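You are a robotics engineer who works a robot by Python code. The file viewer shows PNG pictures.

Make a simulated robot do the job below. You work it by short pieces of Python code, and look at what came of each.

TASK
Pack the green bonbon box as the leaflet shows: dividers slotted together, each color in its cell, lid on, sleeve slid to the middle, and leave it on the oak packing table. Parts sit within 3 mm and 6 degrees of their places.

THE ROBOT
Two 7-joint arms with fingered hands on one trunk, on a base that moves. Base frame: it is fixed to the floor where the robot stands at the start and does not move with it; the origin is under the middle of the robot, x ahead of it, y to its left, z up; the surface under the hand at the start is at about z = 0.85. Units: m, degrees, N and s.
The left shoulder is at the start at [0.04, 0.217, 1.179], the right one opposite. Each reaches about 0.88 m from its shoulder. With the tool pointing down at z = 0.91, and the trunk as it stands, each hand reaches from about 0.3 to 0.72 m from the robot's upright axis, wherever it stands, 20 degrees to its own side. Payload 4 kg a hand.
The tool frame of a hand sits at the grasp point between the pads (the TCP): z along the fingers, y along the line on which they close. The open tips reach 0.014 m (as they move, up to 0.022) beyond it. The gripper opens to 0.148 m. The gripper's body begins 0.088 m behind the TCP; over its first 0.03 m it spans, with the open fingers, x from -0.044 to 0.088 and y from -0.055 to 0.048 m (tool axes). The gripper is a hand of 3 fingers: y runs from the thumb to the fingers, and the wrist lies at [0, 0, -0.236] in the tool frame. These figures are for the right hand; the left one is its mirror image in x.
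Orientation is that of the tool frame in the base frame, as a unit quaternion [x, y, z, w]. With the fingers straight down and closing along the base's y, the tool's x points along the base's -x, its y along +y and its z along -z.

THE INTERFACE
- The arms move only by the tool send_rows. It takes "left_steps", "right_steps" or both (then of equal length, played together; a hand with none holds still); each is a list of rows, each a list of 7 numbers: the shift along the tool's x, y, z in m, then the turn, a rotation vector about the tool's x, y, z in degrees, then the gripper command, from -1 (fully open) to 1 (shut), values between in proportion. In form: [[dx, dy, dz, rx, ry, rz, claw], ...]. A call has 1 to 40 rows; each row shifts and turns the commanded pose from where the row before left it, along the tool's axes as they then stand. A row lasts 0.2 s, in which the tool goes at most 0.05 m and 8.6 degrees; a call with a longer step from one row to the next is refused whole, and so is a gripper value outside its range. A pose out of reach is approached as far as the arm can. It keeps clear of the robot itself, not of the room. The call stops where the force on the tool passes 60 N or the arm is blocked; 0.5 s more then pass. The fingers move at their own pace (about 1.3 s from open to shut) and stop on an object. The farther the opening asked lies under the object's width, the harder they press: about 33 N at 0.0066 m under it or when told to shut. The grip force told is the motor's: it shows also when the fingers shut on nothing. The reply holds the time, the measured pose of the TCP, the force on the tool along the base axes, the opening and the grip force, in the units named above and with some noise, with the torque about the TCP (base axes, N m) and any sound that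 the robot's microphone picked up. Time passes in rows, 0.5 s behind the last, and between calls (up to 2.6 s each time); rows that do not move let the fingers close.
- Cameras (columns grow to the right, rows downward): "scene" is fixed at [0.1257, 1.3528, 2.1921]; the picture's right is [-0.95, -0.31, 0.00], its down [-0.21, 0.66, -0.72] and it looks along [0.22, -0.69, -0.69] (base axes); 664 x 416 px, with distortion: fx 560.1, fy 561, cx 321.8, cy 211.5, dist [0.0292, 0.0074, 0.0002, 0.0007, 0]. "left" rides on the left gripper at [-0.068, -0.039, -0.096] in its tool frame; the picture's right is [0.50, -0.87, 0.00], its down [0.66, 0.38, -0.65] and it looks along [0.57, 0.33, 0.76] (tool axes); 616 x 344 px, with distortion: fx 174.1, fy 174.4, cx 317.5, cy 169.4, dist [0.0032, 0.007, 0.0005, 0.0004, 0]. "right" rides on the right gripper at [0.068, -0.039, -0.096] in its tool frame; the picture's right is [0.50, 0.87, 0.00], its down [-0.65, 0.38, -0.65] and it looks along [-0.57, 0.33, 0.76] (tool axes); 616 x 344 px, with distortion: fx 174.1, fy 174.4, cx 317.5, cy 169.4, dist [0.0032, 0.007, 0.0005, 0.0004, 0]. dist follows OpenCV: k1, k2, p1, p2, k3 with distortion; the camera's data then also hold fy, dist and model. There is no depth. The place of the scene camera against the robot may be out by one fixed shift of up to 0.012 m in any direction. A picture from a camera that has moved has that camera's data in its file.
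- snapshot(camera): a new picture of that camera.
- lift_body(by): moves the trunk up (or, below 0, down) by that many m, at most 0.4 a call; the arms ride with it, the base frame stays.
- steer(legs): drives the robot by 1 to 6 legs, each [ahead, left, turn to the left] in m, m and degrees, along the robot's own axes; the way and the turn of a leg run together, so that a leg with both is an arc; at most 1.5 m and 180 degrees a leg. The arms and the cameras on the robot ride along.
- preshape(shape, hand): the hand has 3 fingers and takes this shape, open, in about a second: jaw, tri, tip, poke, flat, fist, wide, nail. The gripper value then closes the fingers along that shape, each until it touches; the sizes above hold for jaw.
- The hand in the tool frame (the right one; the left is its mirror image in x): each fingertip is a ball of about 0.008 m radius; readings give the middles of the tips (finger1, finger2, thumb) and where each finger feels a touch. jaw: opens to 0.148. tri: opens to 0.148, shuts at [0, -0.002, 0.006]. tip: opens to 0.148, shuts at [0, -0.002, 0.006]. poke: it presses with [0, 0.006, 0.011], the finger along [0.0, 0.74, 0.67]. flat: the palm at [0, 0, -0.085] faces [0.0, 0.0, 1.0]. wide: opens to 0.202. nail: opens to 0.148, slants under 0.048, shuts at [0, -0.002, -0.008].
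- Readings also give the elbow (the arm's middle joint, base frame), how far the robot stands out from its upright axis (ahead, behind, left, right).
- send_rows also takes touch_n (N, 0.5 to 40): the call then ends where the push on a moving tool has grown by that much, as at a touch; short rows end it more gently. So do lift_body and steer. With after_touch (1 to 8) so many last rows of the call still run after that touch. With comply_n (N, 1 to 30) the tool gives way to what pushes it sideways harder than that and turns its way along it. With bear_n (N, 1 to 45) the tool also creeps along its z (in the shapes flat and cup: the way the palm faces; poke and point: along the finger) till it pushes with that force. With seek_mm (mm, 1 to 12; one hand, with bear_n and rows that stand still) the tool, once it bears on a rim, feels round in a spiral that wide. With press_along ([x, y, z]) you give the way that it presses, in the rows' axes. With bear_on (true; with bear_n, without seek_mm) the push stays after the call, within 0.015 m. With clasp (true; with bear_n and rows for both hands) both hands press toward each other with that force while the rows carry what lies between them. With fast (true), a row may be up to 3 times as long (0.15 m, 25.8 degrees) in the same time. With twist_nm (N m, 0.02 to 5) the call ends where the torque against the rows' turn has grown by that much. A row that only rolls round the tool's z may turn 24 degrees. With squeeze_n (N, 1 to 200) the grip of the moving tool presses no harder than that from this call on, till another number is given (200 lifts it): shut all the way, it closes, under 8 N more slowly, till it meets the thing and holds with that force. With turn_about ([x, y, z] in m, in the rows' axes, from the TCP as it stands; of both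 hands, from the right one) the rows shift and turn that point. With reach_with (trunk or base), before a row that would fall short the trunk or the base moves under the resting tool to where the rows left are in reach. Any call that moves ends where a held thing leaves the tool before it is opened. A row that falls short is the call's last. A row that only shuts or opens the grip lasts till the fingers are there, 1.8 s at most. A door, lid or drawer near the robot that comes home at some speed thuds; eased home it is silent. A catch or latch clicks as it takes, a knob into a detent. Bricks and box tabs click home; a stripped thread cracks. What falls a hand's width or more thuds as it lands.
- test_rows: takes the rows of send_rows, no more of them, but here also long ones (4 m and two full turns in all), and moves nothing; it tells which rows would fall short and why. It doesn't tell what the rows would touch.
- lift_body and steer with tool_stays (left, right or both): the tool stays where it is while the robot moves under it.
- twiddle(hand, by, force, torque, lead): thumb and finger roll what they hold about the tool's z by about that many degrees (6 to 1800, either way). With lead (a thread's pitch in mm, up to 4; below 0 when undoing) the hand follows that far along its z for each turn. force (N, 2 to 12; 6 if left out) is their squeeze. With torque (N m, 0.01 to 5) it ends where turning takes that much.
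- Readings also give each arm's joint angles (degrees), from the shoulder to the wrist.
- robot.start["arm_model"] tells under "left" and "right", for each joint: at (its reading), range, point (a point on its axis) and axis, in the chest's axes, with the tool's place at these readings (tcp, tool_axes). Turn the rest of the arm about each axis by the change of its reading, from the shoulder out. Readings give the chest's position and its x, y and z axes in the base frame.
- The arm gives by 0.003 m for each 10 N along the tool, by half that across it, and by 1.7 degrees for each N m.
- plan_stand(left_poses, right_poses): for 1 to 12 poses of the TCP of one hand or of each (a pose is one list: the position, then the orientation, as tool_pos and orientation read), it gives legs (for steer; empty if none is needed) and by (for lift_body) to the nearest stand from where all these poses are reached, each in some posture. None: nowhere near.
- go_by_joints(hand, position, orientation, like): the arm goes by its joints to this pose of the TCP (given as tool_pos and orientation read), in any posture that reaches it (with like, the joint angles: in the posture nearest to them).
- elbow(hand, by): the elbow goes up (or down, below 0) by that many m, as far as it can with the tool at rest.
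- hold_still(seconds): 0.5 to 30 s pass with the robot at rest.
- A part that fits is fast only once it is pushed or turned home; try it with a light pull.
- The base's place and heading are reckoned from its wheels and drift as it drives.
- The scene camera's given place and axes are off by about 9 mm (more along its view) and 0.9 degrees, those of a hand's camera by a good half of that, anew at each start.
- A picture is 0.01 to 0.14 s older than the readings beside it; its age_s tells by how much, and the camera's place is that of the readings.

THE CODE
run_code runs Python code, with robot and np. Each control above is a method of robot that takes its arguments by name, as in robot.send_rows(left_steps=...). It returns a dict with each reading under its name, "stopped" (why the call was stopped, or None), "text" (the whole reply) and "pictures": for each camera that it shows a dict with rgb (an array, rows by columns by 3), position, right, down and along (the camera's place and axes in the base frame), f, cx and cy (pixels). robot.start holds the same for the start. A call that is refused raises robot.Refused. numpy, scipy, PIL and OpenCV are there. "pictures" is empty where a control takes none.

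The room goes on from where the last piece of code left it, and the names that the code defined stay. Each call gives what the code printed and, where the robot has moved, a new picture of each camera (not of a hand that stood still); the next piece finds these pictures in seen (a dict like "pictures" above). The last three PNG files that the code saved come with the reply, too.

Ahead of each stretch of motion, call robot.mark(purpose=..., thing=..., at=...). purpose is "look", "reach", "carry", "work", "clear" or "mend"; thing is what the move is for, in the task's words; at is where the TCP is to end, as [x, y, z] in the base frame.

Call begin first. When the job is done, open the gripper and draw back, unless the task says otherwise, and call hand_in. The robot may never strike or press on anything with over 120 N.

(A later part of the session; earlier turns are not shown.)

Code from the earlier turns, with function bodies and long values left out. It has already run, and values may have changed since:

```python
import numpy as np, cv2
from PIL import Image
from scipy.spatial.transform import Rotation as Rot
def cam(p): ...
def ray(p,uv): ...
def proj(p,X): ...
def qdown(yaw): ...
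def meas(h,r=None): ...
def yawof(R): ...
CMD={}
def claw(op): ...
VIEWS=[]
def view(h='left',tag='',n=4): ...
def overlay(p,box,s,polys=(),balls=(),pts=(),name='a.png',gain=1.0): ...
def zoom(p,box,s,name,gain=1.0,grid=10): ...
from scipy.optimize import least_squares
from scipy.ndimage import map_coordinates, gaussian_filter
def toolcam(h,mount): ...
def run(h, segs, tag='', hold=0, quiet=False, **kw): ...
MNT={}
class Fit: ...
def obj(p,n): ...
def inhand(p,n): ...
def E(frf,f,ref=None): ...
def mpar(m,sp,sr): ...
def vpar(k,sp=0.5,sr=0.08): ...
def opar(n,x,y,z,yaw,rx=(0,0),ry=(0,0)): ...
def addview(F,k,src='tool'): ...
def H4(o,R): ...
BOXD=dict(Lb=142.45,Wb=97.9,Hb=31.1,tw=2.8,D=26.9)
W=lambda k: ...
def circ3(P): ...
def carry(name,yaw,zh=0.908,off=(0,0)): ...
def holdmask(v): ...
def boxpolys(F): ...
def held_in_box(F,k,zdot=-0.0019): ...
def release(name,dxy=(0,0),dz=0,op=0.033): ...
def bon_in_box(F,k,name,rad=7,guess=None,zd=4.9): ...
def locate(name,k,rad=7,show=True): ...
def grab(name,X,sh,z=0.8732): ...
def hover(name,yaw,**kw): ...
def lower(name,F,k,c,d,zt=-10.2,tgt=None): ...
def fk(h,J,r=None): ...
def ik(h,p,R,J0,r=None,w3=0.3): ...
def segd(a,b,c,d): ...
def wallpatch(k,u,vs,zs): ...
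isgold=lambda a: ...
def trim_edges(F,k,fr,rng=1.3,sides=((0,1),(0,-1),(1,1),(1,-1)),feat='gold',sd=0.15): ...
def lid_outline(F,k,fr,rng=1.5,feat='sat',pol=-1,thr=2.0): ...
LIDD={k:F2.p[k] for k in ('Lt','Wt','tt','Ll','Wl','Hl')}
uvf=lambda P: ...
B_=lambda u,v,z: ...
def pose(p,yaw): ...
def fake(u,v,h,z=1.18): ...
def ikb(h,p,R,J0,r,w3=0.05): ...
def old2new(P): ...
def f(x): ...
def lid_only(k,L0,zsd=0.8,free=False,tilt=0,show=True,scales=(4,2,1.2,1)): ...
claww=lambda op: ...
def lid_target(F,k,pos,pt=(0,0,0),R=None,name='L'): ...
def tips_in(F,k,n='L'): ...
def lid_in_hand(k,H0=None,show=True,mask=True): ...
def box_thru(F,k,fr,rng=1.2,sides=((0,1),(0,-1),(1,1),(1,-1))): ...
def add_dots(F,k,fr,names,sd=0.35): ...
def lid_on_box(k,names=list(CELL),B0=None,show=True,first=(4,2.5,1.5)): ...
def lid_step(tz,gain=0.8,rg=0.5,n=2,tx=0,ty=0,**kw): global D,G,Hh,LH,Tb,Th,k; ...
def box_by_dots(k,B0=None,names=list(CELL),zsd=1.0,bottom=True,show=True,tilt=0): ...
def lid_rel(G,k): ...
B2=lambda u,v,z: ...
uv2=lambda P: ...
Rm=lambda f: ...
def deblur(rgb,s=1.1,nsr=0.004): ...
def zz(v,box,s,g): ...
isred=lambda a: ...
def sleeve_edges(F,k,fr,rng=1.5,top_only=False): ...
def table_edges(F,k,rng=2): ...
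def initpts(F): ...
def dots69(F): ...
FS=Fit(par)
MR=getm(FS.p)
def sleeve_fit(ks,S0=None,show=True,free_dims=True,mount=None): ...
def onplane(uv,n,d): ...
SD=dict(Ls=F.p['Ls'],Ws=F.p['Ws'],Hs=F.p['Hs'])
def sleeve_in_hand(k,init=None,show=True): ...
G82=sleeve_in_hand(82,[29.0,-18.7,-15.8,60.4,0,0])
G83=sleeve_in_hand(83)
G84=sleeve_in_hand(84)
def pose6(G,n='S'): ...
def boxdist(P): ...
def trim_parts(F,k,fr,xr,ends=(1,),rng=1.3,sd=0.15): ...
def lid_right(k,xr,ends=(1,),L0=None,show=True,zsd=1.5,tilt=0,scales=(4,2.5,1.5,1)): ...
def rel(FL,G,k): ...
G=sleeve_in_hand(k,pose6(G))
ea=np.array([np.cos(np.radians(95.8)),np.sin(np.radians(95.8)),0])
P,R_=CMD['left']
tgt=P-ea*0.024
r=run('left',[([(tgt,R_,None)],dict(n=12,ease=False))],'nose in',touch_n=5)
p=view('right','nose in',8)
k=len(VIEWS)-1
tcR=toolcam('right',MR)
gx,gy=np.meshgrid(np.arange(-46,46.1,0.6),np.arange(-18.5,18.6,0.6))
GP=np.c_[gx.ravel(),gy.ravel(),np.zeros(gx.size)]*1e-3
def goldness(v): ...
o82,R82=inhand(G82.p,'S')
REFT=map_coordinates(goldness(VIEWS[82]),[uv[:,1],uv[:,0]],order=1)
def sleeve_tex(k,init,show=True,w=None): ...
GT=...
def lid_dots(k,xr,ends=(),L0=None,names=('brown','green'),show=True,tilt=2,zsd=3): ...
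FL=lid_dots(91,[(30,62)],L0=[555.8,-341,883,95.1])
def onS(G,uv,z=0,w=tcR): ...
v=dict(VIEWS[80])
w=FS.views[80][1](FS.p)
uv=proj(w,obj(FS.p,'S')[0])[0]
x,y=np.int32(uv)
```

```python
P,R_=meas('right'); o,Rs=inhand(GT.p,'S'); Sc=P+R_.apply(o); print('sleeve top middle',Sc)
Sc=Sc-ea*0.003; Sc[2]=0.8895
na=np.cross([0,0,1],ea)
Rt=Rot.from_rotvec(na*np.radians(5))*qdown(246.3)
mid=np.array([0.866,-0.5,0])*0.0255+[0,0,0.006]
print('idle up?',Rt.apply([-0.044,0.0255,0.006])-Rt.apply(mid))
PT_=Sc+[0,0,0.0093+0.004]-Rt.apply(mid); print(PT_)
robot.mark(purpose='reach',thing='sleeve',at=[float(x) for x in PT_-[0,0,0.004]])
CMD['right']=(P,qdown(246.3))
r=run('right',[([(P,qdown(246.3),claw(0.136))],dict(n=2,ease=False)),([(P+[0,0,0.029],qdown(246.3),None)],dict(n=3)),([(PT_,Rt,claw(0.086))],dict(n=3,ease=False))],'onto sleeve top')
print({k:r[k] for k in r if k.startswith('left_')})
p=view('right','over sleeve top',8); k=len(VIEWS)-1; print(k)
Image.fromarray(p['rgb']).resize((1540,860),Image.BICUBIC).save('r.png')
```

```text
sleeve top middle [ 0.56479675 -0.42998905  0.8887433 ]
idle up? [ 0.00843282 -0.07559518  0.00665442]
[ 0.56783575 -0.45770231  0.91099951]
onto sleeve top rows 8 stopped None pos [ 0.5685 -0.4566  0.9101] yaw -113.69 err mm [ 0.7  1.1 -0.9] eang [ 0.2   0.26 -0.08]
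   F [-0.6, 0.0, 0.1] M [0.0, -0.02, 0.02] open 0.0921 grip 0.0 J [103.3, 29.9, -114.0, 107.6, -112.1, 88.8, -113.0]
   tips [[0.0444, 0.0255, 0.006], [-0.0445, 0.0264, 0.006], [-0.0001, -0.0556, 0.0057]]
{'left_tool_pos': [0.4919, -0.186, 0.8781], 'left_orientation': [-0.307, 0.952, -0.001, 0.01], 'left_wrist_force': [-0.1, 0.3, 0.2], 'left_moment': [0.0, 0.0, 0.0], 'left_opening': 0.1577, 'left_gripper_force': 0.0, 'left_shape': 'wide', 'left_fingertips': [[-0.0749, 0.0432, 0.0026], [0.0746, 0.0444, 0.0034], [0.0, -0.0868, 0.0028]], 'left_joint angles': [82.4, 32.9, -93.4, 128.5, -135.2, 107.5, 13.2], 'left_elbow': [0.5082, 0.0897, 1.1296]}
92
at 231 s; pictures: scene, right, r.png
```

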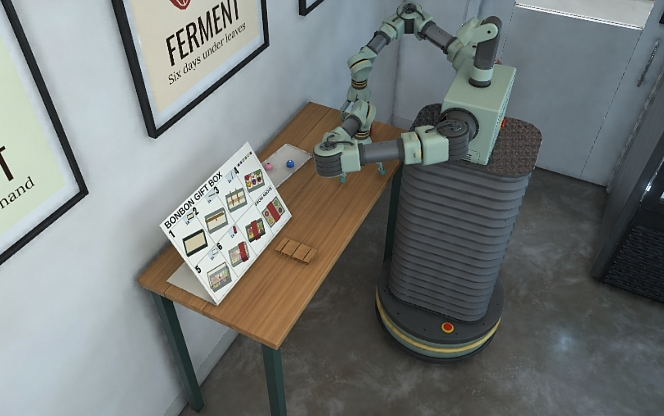

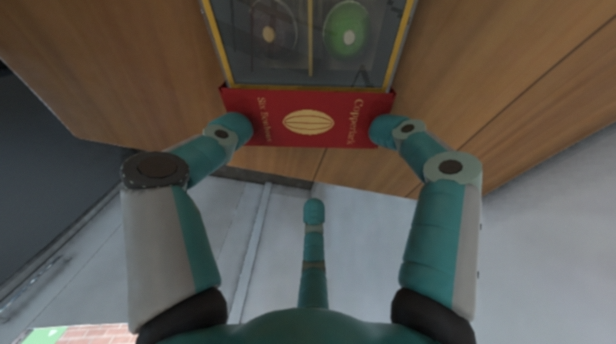

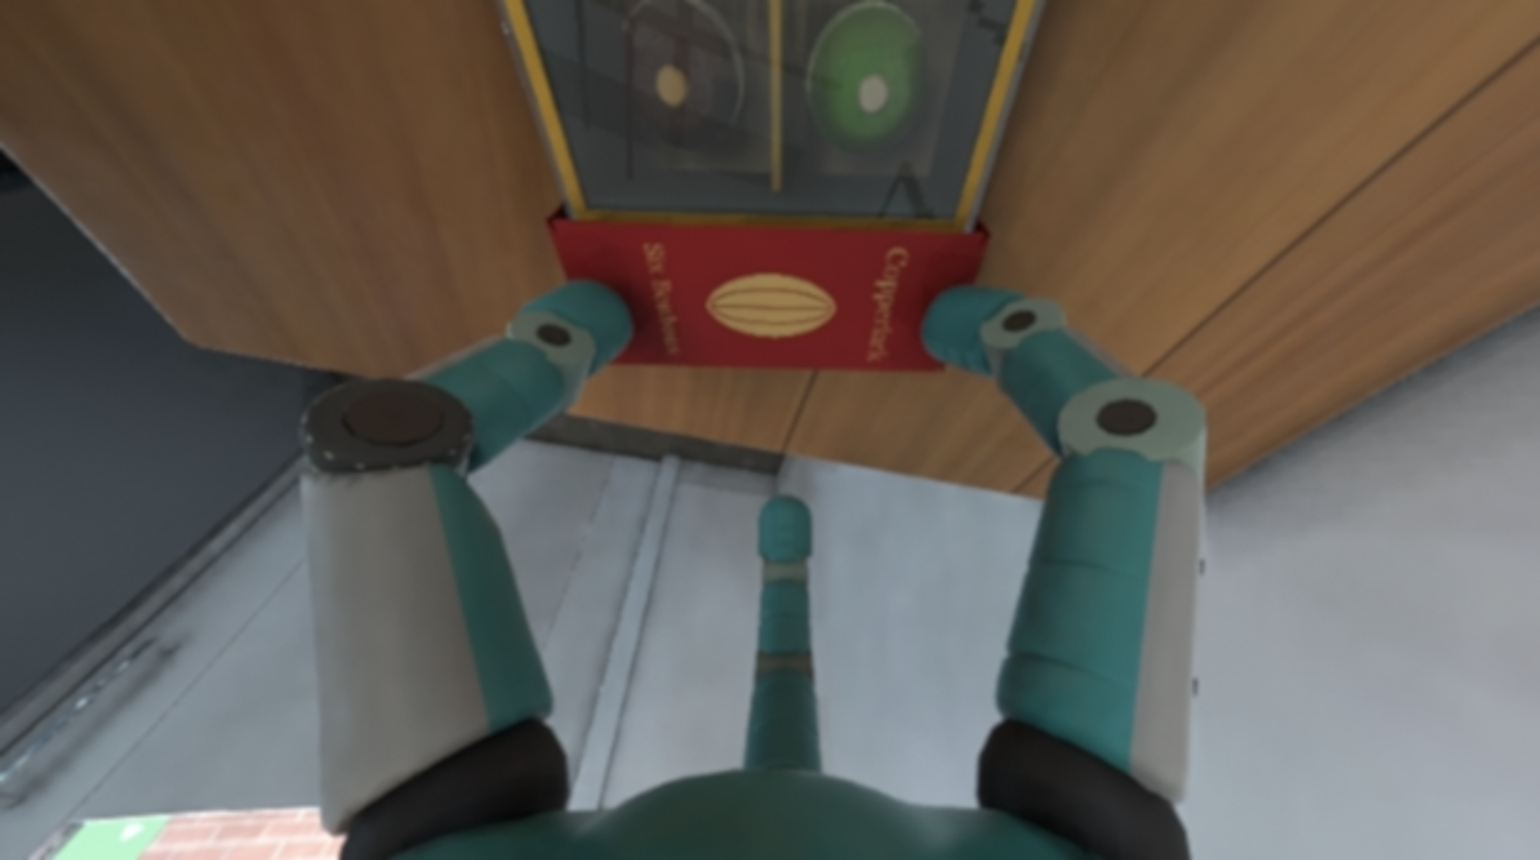

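```python
def sleeve_tex(k,init,show=True,xmax=46,level=None):
    g=goldness(VIEWS[k]); names=('x','y','z','yaw','rx','ry'); m=np.abs(GP[:,0])<xmax*1e-3
    def f(x):
        o,R=inhand(dict(zip(['S'+a for a in names],x[:6])),'S'); uv=proj(tcR,o+GP[m]@R.T)
        return (map_coordinates(g,[uv[:,1],uv[:,0]],order=3,prefilter=False)-x[6]*REFT[m]-x[7])*20
    r=least_squares(f,list(init)+[1,0],diff_step=None,x_scale=[1,1,1,1,1,1,0.1,0.1],loss='soft_l1')
    if show: print('tex',r.x.round(2),'rms %.3f'%np.std(r.fun))
    class O: pass
    G=O(); G.p=dict(zip(['S'+a for a in names],r.x[:6])); return G
def guess_inhand(k,Sc,yaw):
    P,R_=VIEWS[k]['tool']; Hs=np.linalg.inv(H4(P,R_.as_matrix()))@H4(Sc,qdown(yaw).as_matrix())
    return list(Hs[:3,3]*1000)+list(Rot.from_matrix(Hs[:3,:3]).as_euler('zxy',degrees=True))
def in_base(G,k):
    P,R_=VIEWS[k]['tool']; Hs=H4(P,R_.as_matrix())@H4(*inhand(G.p,'S')); R=Rot.from_matrix(Hs[:3,:3])
    print('sleeve in base',(Hs[:3,3]*1000).round(1),'yaw %.2f'%yawof(R),'z axis',np.degrees(Hs[:2,2]).round(2)); return Hs
ini=guess_inhand(92,Sc,185.5); print(np.round(ini,1))
GT=sleeve_tex(92,ini,xmax=36); Hs=in_base(GT,92)
FL=lid_dots(92,[(22,62)],L0=[558.4,-341,882.6,94.8],tilt=0.3); D=rel(FL,GT,92)
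Hi=np.linalg.inv(H4(*inhand(GT.p,'S'))); print(((np.c_[VIEWS[92]['tips'],np.ones(3)]@Hi.T)[:,:3]*1000).round(1))
o,Rs=inhand(GT.p,'S'); w=dict(tcR); w['rgb']=VIEWS[92]['rgb']
a=SD['Ls']/2e3;b=SD['Ws']/2e3
overlay(w,(190,0,430,165),6,polys=[([o+Rs@np.array(q) for q in ([a,b,0],[-a,b,0],[-a,-b,0],[a,-b,0],[a,b,0])],(0,255,255))],name='a.png',gain=1.3)
```

```text
[ 21.7 -13.4  18.5  60.8   2.1   4.3]
tex [ 20.72 -12.97  18.92  61.75   1.45   2.73   1.    -0.01] rms 0.444
sleeve in base [ 565.1 -434.1  889.2] yaw -175.48 z axis [ 0.01 -1.68]
cost 2.2 Lx=558.74(0.20)  Ly=-342.60(1.00)  Lz=882.79(0.22)  Lyaw=94.45(0.16)  Lrx=-0.06(0.31)  Lry=-0.01(0.26)  tt=3.18(0.06)  dx=0.02(1.00)  dy=-0.14(0.13)
[0:92 n38 0.07/0.09] [1:92 n38 0.09/0.08] [2:92 n39 -0.05/0.09] [3:92 n39 -0.06/0.08]
points [[-0.0, 0.1], [0.0, -0.1]]
sleeve top middle in lid [91.72  0.23 -6.46] yaw,roll,pitch [-0.06  0.24  1.72]
[[ 70.1 -54.1  -6. ]
 [ 70.2  54.6  -5.6]
 [ 71.3 -54.2  34.4]
 [ 71.4  54.4  34.8]
 [113.2 -54.1  -7.3]
 [113.4  54.5  -6.9]
 [114.5 -54.3  33.1]
 [114.6  54.3  33.5]]
[[ 45.1  -3.3 -12.7]
 [  3.8  75.3 -17. ]
 [-47.4  -2.6 -13.1]]
at 231 s; pictures: a.png
```

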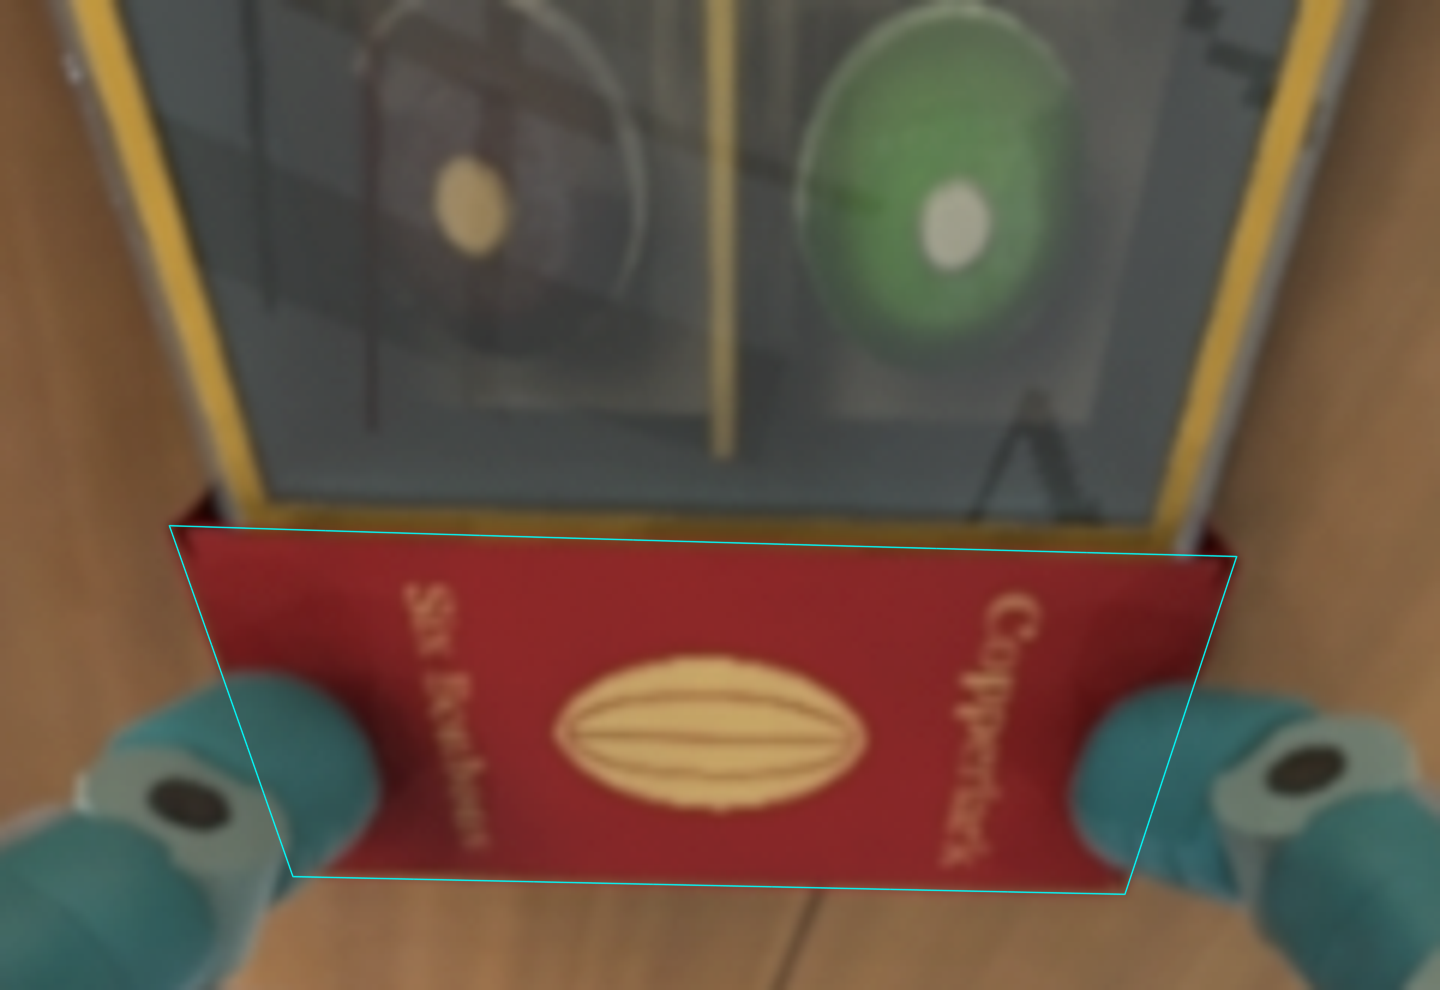

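```python
robot.mark(purpose='work',thing='sleeve',at=[0.5685,-0.4566,0.906])
r=run('right',[([(None,None,None)],dict(n=6,ease=False))],'hold down',bear_n=10,bear_on=True)
ea=np.array([np.cos(np.radians(94.9)),np.sin(np.radians(94.9)),0])
P,R_=CMD['left']; tgt=P-ea*0.014
robot.mark(purpose='work',thing='bonbon box into the sleeve',at=[float(x) for x in tgt])
r=run('left',[([(tgt,R_,None)],dict(n=10,ease=False))],'nose in 2',touch_n=10)
print({k:r[k] for k in r if k.startswith('right_')})
p=view('right','nose in 2',8); k=len(VIEWS)-1; print(k)
Image.fromarray(p['rgb']).resize((1540,860),Image.BICUBIC).save('r.png')
```

```text
hold down rows 6 stopped None pos [ 0.5689 -0.4566  0.9066] yaw -113.70 err mm [ 1.1  1.1 -4.4] eang [ 0.87 -0.13 -0.06]
   F [-1.3, -1.3, 10.1] M [0.28, -0.13, -0.04] open 0.0854 grip 0.1 J [102.6, 30.3, -113.9, 107.7, -112.7, 87.8, -112.6]
   tips [[0.043, 0.024, 0.0051], [-0.0443, 0.0245, 0.0056], [-0.0008, -0.0517, 0.0059]]
   extra left_mean force [0.03, -0.07, 0.17]
   extra right_mean force [-0.32, 0.03, 7.52]
   extra right_still pressing with 10
   extra right_touch [[0.0463, 0.0221, 0.0142], None, [0.0049, -0.0556, 0.0142]]
nose in 2 rows 10 stopped None pos [ 0.4917 -0.2     0.8776] yaw 36.00 err mm [-1.   0.1  0.3] eang [-0.25  0.04 -0.26]
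   F [0.1, 0.2, 0.6] M [0.02, -0.01, 0.04] open 0.1565 grip 0.0 J [82.4, 30.5, -93.3, 126.7, -135.1, 107.6, 13.7]
   tips [[-0.0749, 0.0432, 0.0026], [0.0746, 0.0444, 0.0034], [0.0, -0.0868, 0.0028]]
   extra left_touch [None, None, [0.0055, -0.0944, 0.0013]]
   extra right_still pressing with 10
   extra right_touch [[0.0493, 0.0232, 0.0158], None, None]
{'right_tool_pos': [0.5685, -0.4579, 0.9072], 'right_orientation': [0.837, 0.546, -0.014, 0.034], 'right_wrist_force': [-1.9, -1.2, 10.3], 'right_still pressing with': 10, 'right_moment': [0.33, -0.36, 0.03], 'right_opening': 0.087, 'right_gripper_force': 0.1, 'right_shape': 'jaw', 'right_fingertips': [[0.0451, 0.0266, 0.0056], [-0.0443, 0.0245, 0.0056], [-0.0008, -0.0517, 0.0059]], 'right_touch': [[0.0493, 0.0232, 0.0158], None, None], 'right_joint angles': [102.7, 30.4, -113.9, 107.7, -112.7, 87.8, -112.7], 'right_elbow': [0.4365, -0.6742, 1.2339]}
93
at 235 s; pictures: scene, right, left, r.png
```

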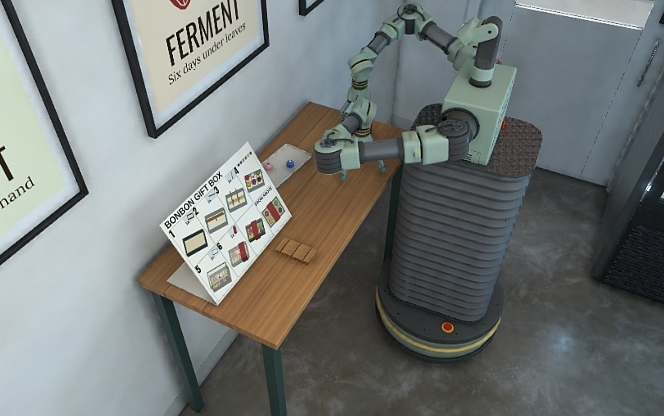

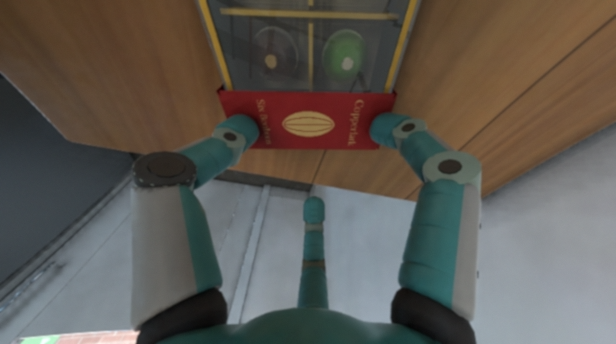

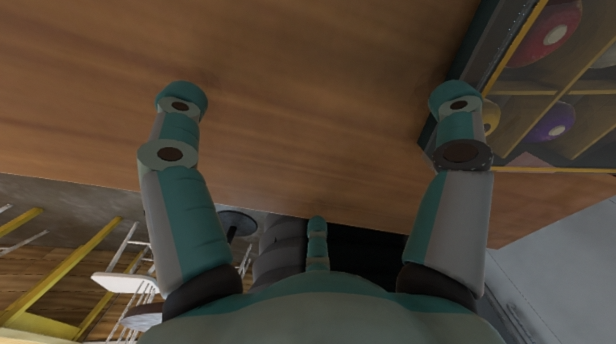

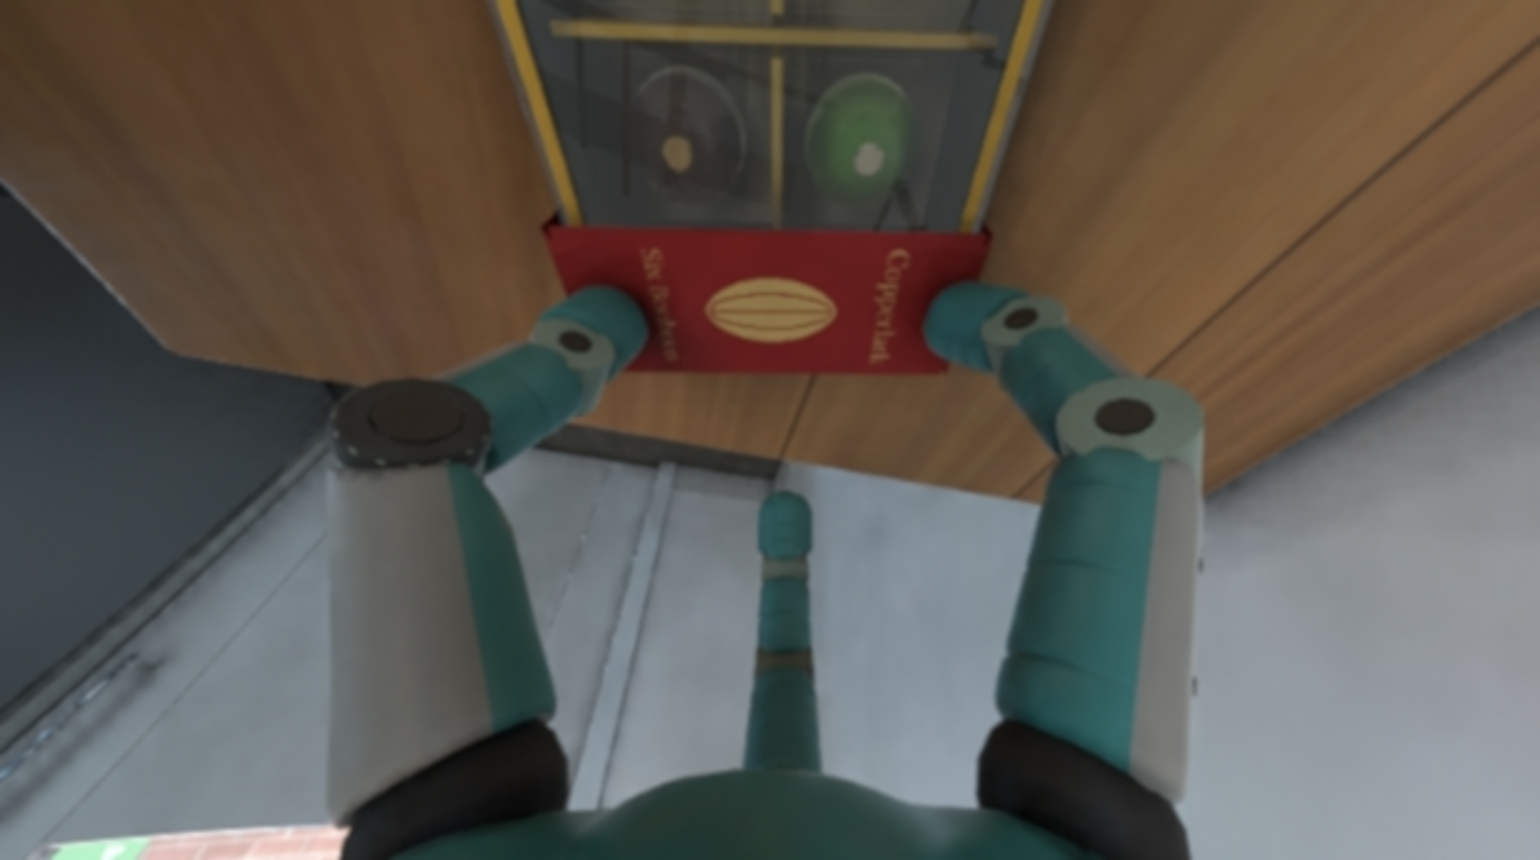

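```python
GT=sleeve_tex(93,guess_inhand(93,Hs[:3,3],184.5),xmax=33); Hs=in_base(GT,93)
FL=lid_dots(93,[(12,50)],L0=[559.8,-355.5,883.8,94.5],tilt=1.0); D=rel(FL,GT,93)
Hi=np.linalg.inv(H4(*inhand(GT.p,'S'))); print(((np.c_[VIEWS[93]['tips'],np.ones(3)]@Hi.T)[:,:3]*1000).round(1))
FL.draw(93,(190,0,430,165),6,'a.png')
pl=view('left','left, nose in',4); kl=len(VIEWS)-1; print(kl)
zoom(pl,(400,0,616,200),6,'l.png',gain=1.5)
```

```text
tex [ 20.57 -12.79  16.61  61.27   1.78   1.39   1.    -0.02] rms 0.459
sleeve in base [ 565.3 -435.2  888.9] yaw -175.03 z axis [-0.29 -2.15]
cost 3.1 Lx=560.40(0.34)  Ly=-355.68(1.01)  Lz=884.06(0.26)  Lyaw=94.44(0.18)  Lrx=-0.52(0.81)  Lry=0.34(0.43)  tt=3.18(0.06)  dx=0.00(1.00)  dy=-0.20(0.24)
[0:93 n39 0.04/0.10] [1:93 n39 0.06/0.08] [2:93 n40 -0.06/0.12] [3:93 n39 -0.03/0.08]
points [[0.2, 0.1], [-0.3, -0.2]]
sleeve top middle in lid [79.72  0.72 -4.32] yaw,roll,pitch [-0.5   0.37  1.81]
[[ 57.6 -53.4  -4. ]
 [ 58.6  55.2  -3.3]
 [ 58.9 -53.7  36.4]
 [ 59.9  55.   37.1]
 [100.8 -53.8  -5.3]
 [101.8  54.8  -4.7]
 [102.1 -54.   35.1]
 [103.1  54.6  35.7]]
[[ 46.2  -3.  -11.6]
 [  1.3  74.4 -13.7]
 [-44.6  -0.4 -10. ]]
94
at 235 s; pictures: a.png, l.png
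```

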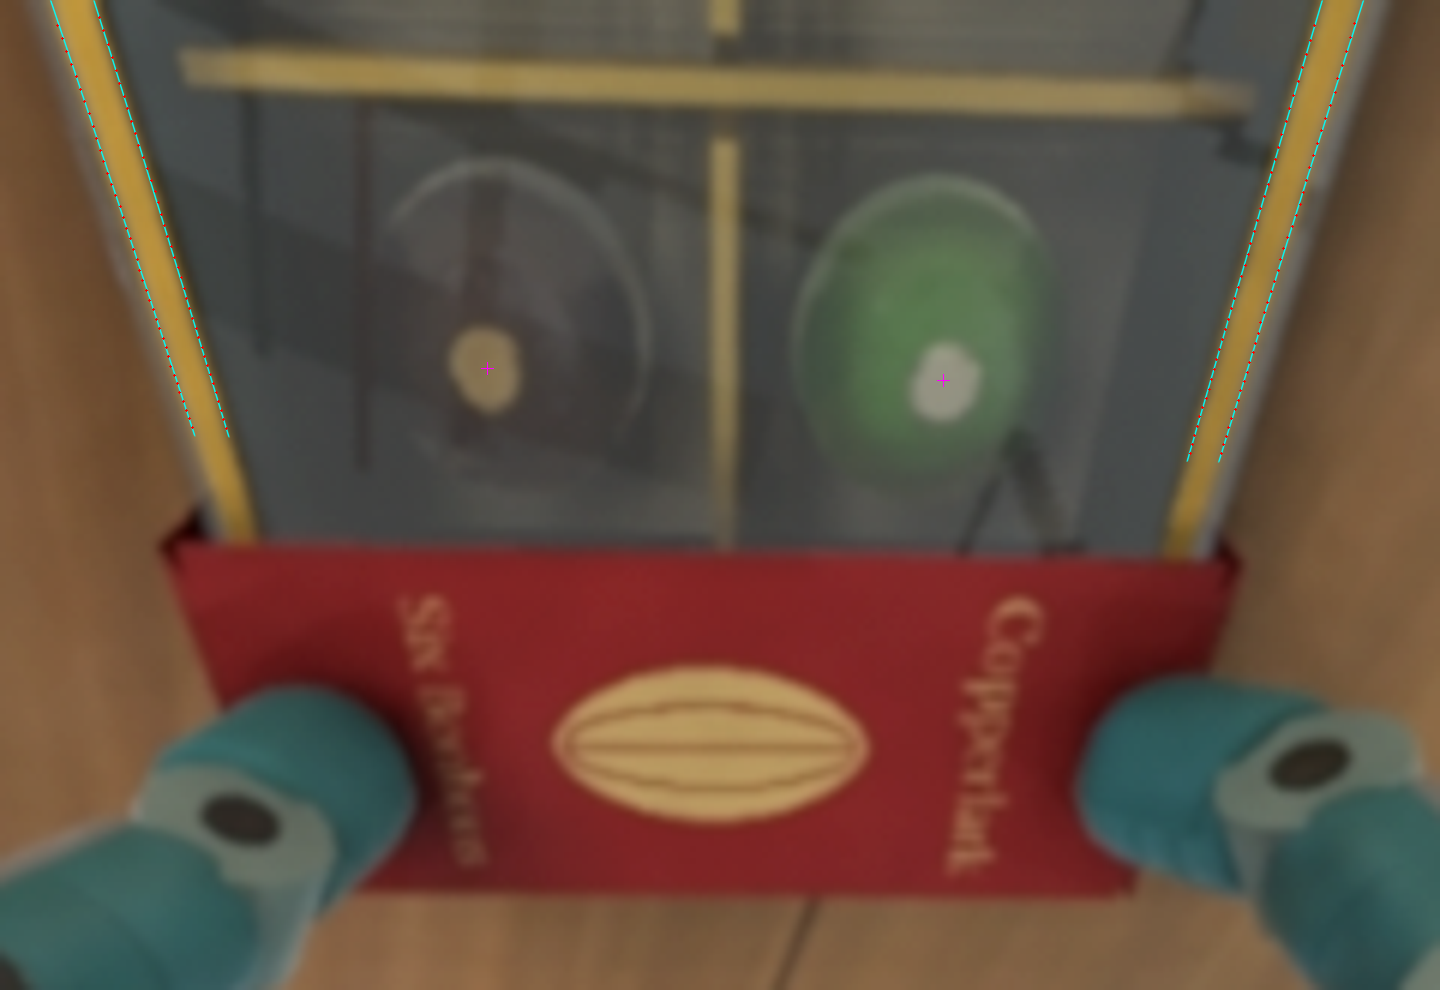

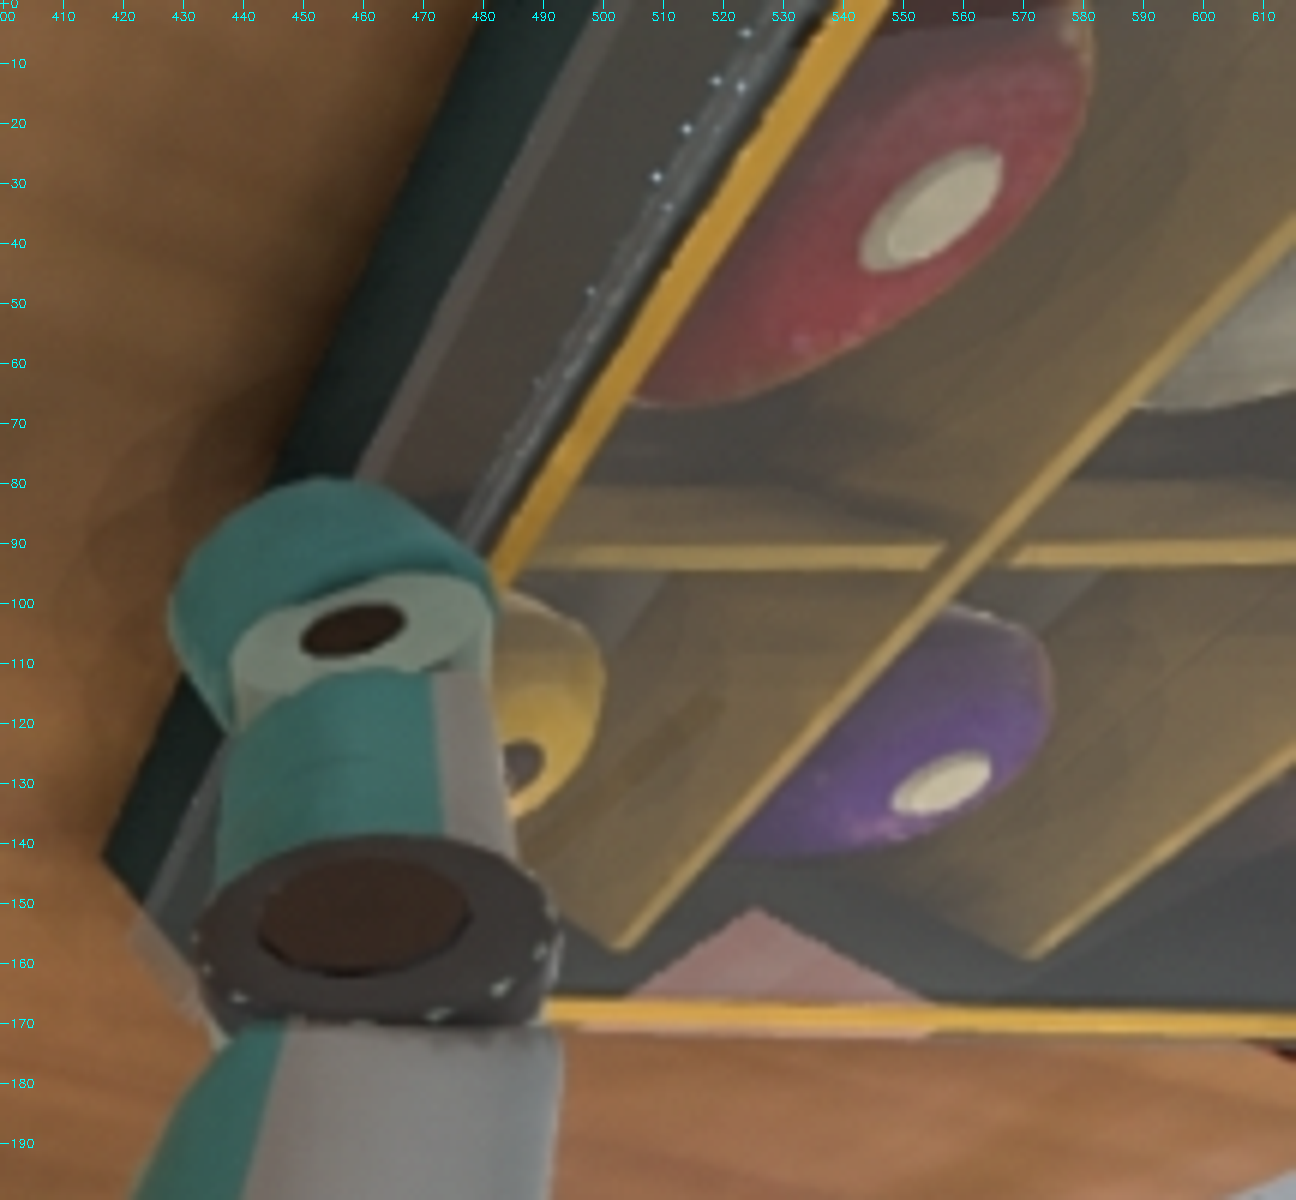

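```python
ea=np.array([np.cos(np.radians(95.2)),np.sin(np.radians(95.2)),0])
P,R_=CMD['left']; tgt=P-ea*0.073+[0,0,0.0005]
robot.mark(purpose='work',thing='bonbon box into the sleeve',at=[float(x) for x in tgt-ea*0.0067])
r=run('left',[([(tgt,R_,None)],dict(n=17))],'slide through',touch_n=8)
print({k:r[k] for k in r if k.startswith('right_')})
p=view('right','slid',8); k=len(VIEWS)-1; print(k)
Image.fromarray(p['rgb']).resize((1540,860),Image.BICUBIC).save('r.png')
pl=view('left','left, slid',4); kl=len(VIEWS)-1; print(kl)
```

```text
slide through rows 17 stopped None pos [ 0.4966 -0.2716  0.8785] yaw 36.00 err mm [-2.7  1.2  0.7] eang [-0.25  0.04 -0.26]
   F [0.0, 0.6, 0.3] M [-0.01, 0.03, 0.03] open 0.1567 grip 0.0 J [82.6, 18.6, -92.6, 117.8, -134.6, 108.7, 16.2]
   tips [[-0.0749, 0.0432, 0.0026], [0.0746, 0.0444, 0.0034], [0.0, -0.0868, 0.0028]]
   extra left_touch [None, None, [0.0052, -0.0942, 0.0007]]
   extra right_still pressing with 10
   extra right_touch [[0.0476, 0.0219, 0.015], None, [0.005, -0.054, 0.0133]]
{'right_tool_pos': [0.5703, -0.4562, 0.9067], 'right_orientation': [0.837, 0.546, -0.013, 0.034], 'right_wrist_force': [1.0, 1.0, 8.8], 'right_still pressing with': 10, 'right_moment': [0.28, -0.25, 0.07], 'right_opening': 0.085, 'right_gripper_force': 0.1, 'right_shape': 'jaw', 'right_fingertips': [[0.0446, 0.0251, 0.0062], [-0.0443, 0.0245, 0.0056], [-0.0008, -0.0517, 0.0059]], 'right_touch': [[0.0476, 0.0219, 0.015], None, [0.005, -0.054, 0.0133]], 'right_joint angles': [102.7, 30.3, -113.8, 107.6, -112.6, 87.8, -112.8], 'right_elbow': [0.4374, -0.6727, 1.2355]}
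95
96
at 239 s; pictures: scene, left, r.png
```

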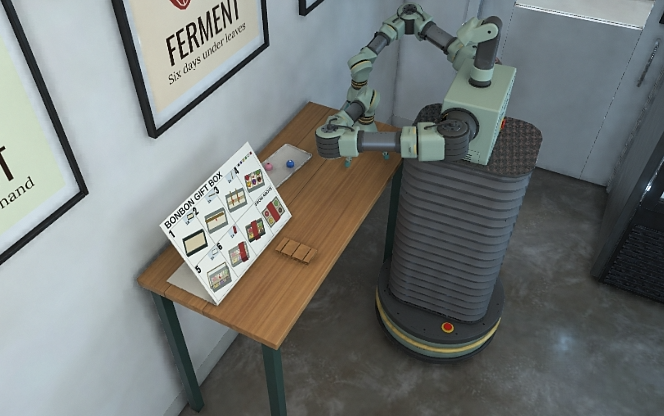

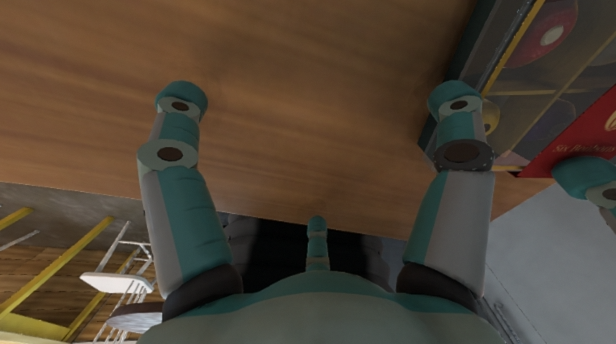

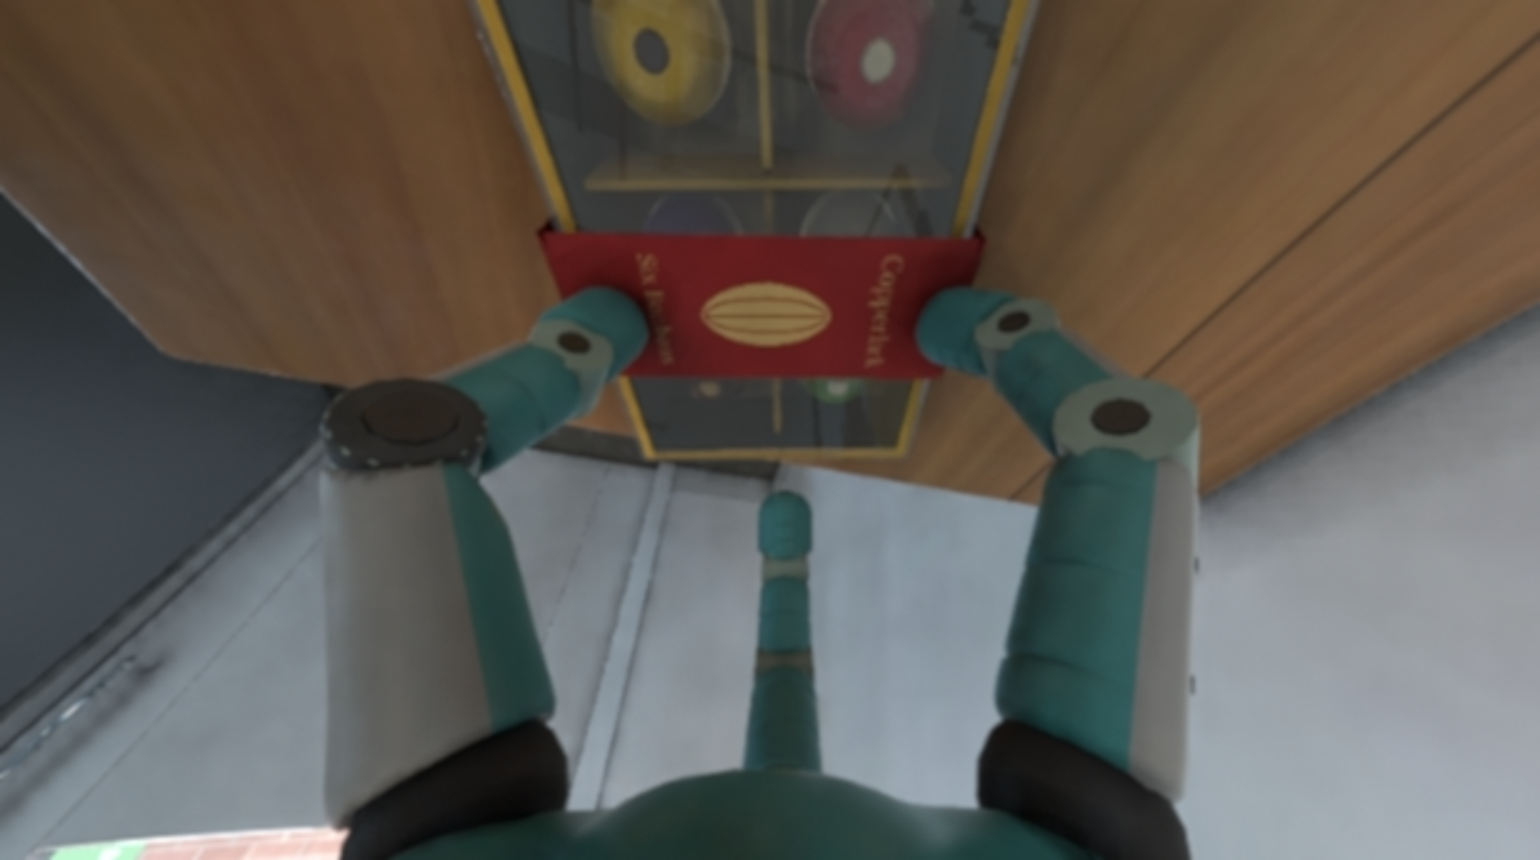

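```python
def pack_fit(k,L0,Hs0,names=('yellow','red'),xr=((-58,-36),(38,66)),ends=(1,),xmax=33,mount=None):
    GT=sleeve_tex(k,guess_inhand(k,Hs0[:3,3],yawof(Rot.from_matrix(Hs0[:3,:3]))),xmax=xmax); Hs=in_base(GT,k)
    par={**mpar(MR,0,0),**opar('L',(L0[0],10),(L0[1],10),(L0[2],3),L0[3],(0,1),(0,1.5)),**{a:(y,0) for a,y in LIDD.items()},**vpar(k,0,0),'dx':(-1.0,2.0),'dy':(0,0.7)}
    par['tt']=(3.15,0.1); par['v%sb'%k]=(-0.3,0.0)
    fb=lambda p:(lambda o,R:(o+R@np.array([p['dx'],p['dy'],3.05])*1e-3,R))(*obj(p,'L'))
    P_=None
    for it in range(2):
        F=Fit(par)
        if P_: F.p.update(P_)
        addview(F,k); trim_parts(F,k,lambda p:obj(p,'L'),xr,ends); add_dots(F,k,fb,names,sd=0.3); F.solve(scales=(3,2) if it==0 else (1.3,1),show=bool(it)); P_=F.p
    F.report(); D=rel(F,GT,k); print('sleeve middle along box %.2f, along lid %.2f'%(D[0,3]*1000-F.p['dx'],D[0,3]*1000))
    return F,GT,Hs,D
FL,GT,Hs,D=pack_fit(95,[566.0,-428.3,884.5,94.7],Hs)
FL.draw(95,(180,0,430,195),6,'a.png')
```

```text
tex [ 18.87 -13.44  16.27  61.04   1.42   1.73   0.98  -0.  ] rms 0.488
sleeve in base [ 565.9 -434.7  888.8] yaw -174.79 z axis [ 0.28 -1.93]
cost 42.8 Lx=566.48(0.13)  Ly=-427.27(0.29)  Lz=884.36(0.08)  Lyaw=96.09(0.04)  Lrx=-0.56(0.34)  Lry=-0.25(0.09)  tt=3.24(0.05)  dx=0.20(0.30)  dy=-0.30(0.18)
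[0:95 n29 0.87/0.30] [1:95 n43 0.60/0.25] [2:95 n25 -0.00/0.09] [3:95 n25 -0.03/0.11] [4:95 n24 -0.19/0.12] [5:95 n24 -0.20/0.11] [6:95 n11 0.09/0.11] [7:95 n11 0.10/0.09] [8:95 n11 0.19/0.29] [9:95 n11 0.12/0.08]
points [[-0.2, 0.1], [0.2, -0.0]]
sleeve top middle in lid [ 7.4   0.89 -4.45] yaw,roll,pitch [0.92 0.93 2.23]
[[-13.4 -53.8  -4.5]
 [-15.   54.8  -2.7]
 [-11.8 -54.4  35.9]
 [-13.4  54.2  37.7]
 [ 29.8 -53.1  -6.2]
 [ 28.2  55.5  -4.4]
 [ 31.4 -53.7  34.2]
 [ 29.7  54.9  36. ]]
sleeve middle along box 7.20, along lid 7.40
at 239 s; pictures: a.png
```

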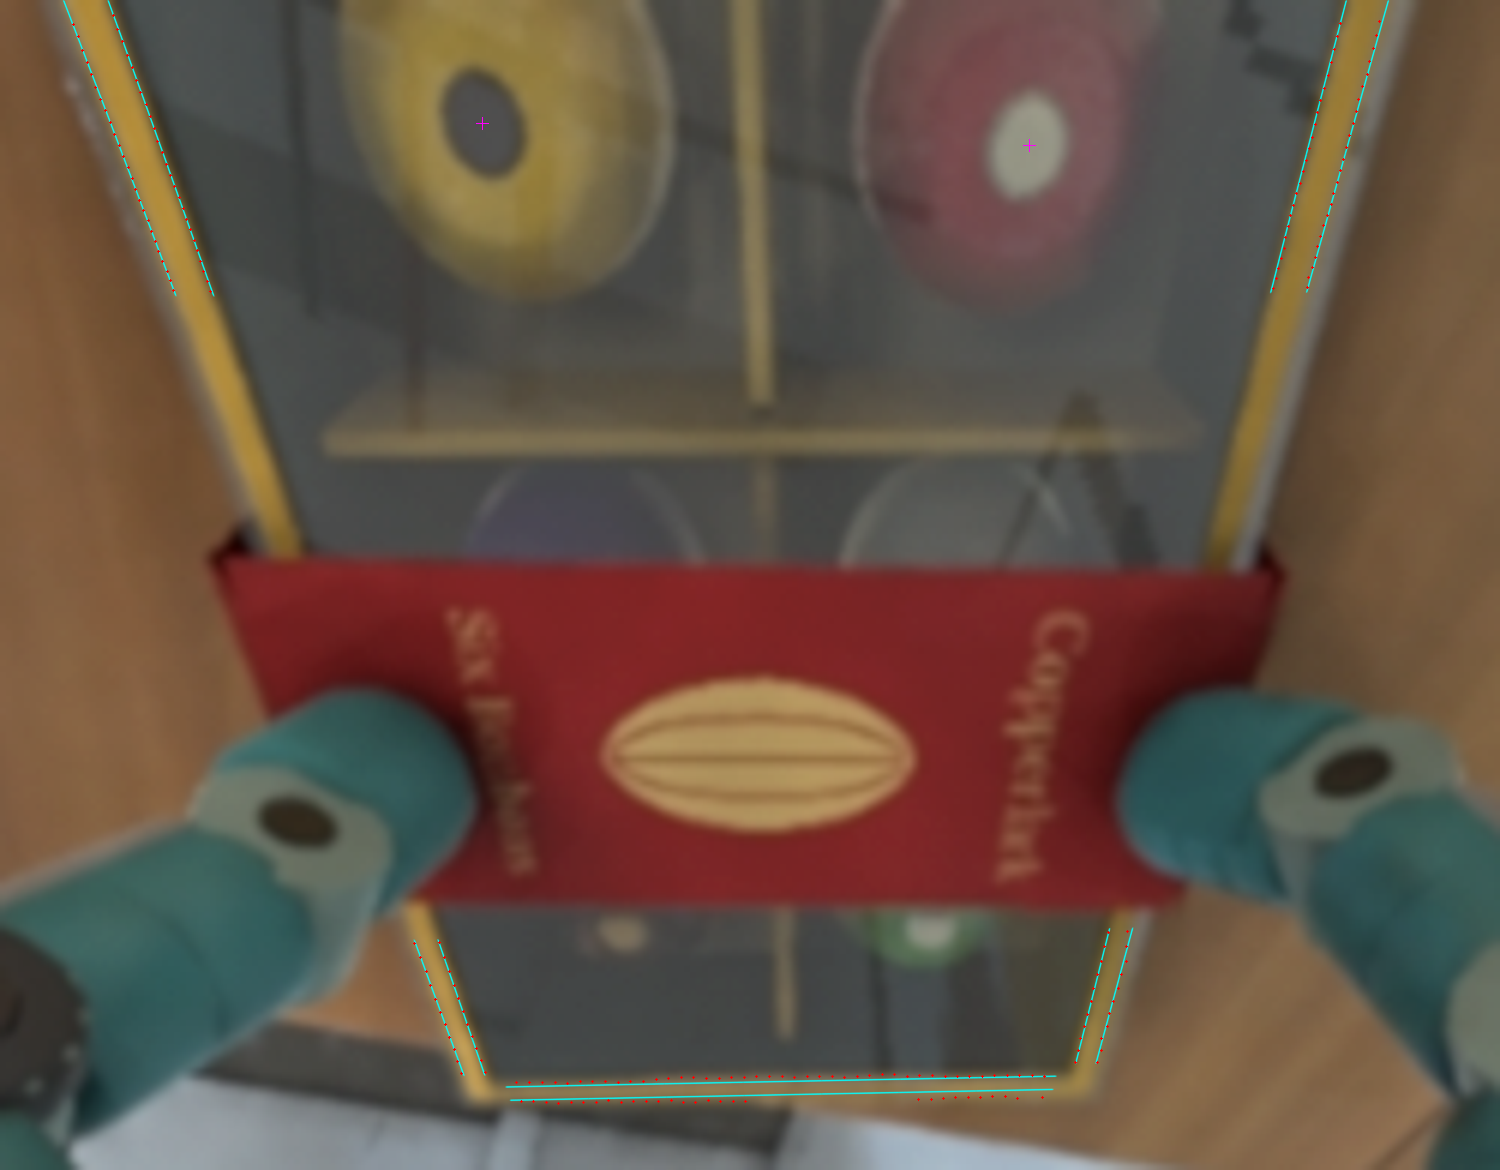

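```python
k=96
def left_check(k,B0,show=True):
    par={**mpar(MNT['tool'],0,0),**opar('B',(B0[0],5),(B0[1],5),(B0[2],1.0),B0[3],(0,0.5),(0,1.0)),**{a:(y,0) for a,y in BOXD.items()},**{a:(y,0) for a,y in LIDD.items()},**vpar(k,0,0),'lx':(1.0,2),'ly':(0,1),'sx':(B0[4],5),'sz':(-7.3,0.4),'syaw':(0,1)}
    par['tt']=(3.25,0.1); par['v%sa'%k]=(0,0.15); par['v%sb'%k]=(0,0.15)
    fb=lambda p:obj(p,'B')
    fl=lambda p:(lambda o,R:(o+R@np.array([p['lx'],p['ly'],-3.05])*1e-3,R))(*obj(p,'B'))
    fs=lambda p:(lambda o,R:(o+R@np.array([p['sx'],0,p['sz']])*1e-3,R@Rot.from_euler('z',p['syaw'],degrees=True).as_matrix()))(*obj(p,'B'))
    P_=None
    for it in range(2):
        F=Fit(par)
        if P_: F.p.update(P_)
        addview(F,k)
        for inner in (0,1):
            F.edges.append((k,E(fl,lambda p,inner=inner:((-(p['Lt']/2+(0.5-inner)*p['tt']),-25,0),(-(p['Lt']/2+(0.5-inner)*p['tt']),0,0)),(-1 if inner else 1,0,0)),dict(feat='gold',pol=1,rng=1.5,thr=5,sd=0.2)))
            F.edges.append((k,E(fl,lambda p,inner=inner:((-52,p['Wt']/2+(0.5-inner)*p['tt'],0),(-36,p['Wt']/2+(0.5-inner)*p['tt'],0)),(0,1 if inner else -1,0)),dict(feat='gold',pol=1,rng=1.2,thr=5,sd=0.3)))
        F.edges.append((k,E(fb,lambda p:((-71.22,-35,31.1),(-71.22,0,31.1)),(0,0,-1)),dict(feat='R',pol=-1,rng=1.5,sd=0.3)))
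        F.edges.append((k,E(fb,lambda p:((-71.22,28,31.1),(-71.22,46,31.1)),(0,0,-1)),dict(feat='R',pol=-1,rng=1.5,sd=0.3)))
        F.edges.append((k,E(fb,lambda p:((-71.22,48.95,31.1),(-71.22,48.95,18)),(1,-1,0)),dict(feat='R',pol=-1,rng=1.5,sd=0.3)))
        F.edges.append((k,E(fs,lambda p:((-21.6,5,0),(-21.6,48,0)),(1,0,0)),dict(feat='G',pol=-1,rng=2,sd=0.2)))
        add_dots(F,k,fb,['red'],sd=1.0)
        F.solve(scales=(4,2) if it==0 else (1.3,1),show=bool(it)); P_=F.p
    F.report(); return F
pp,RR=VIEWS[96]['tool']; th=pp+RR.apply([0,-0.0868,0.0028]); e_=np.array([np.cos(np.radians(96.4)),np.sin(np.radians(96.4)),0]); B0=(th-e_*(0.0746+0.0085-0.0013))*1000; print(B0)
FC=left_check(96,[B0[0],B0[1],881.6,96.4,7.2]); FC.draw(96,(400,0,616,200),6,'a.png',gain=1.6)
```

```text
[ 556.78203256 -423.10855019  876.51347164]
cost 9.1 Bx=560.78(0.41)  By=-423.61(0.58)  Bz=881.71(0.78)  Byaw=96.60(0.39)  Brx=-0.02(0.45)  Bry=0.22(0.71)  tt=3.20(0.09)  v96a=0.01(0.15)  v96b=0.00(0.15)  lx=1.55(0.52)  ly=5.81(0.44)  sx=6.24(0.88)  sz=-7.29(0.40)  syaw=0.52(0.70)
[0:96 n18 -0.09/0.14] [2:96 n21 -0.04/0.32] [3:96 n9 -0.08/0.25] [4:96 n31 0.01/0.18] [5:96 n8 0.00/0.13] [6:96 n4 -0.03/0.09] [7:96 n37 0.03/0.29]
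points [[0.1, 0.3]]
at 239 s; pictures: a.png
```

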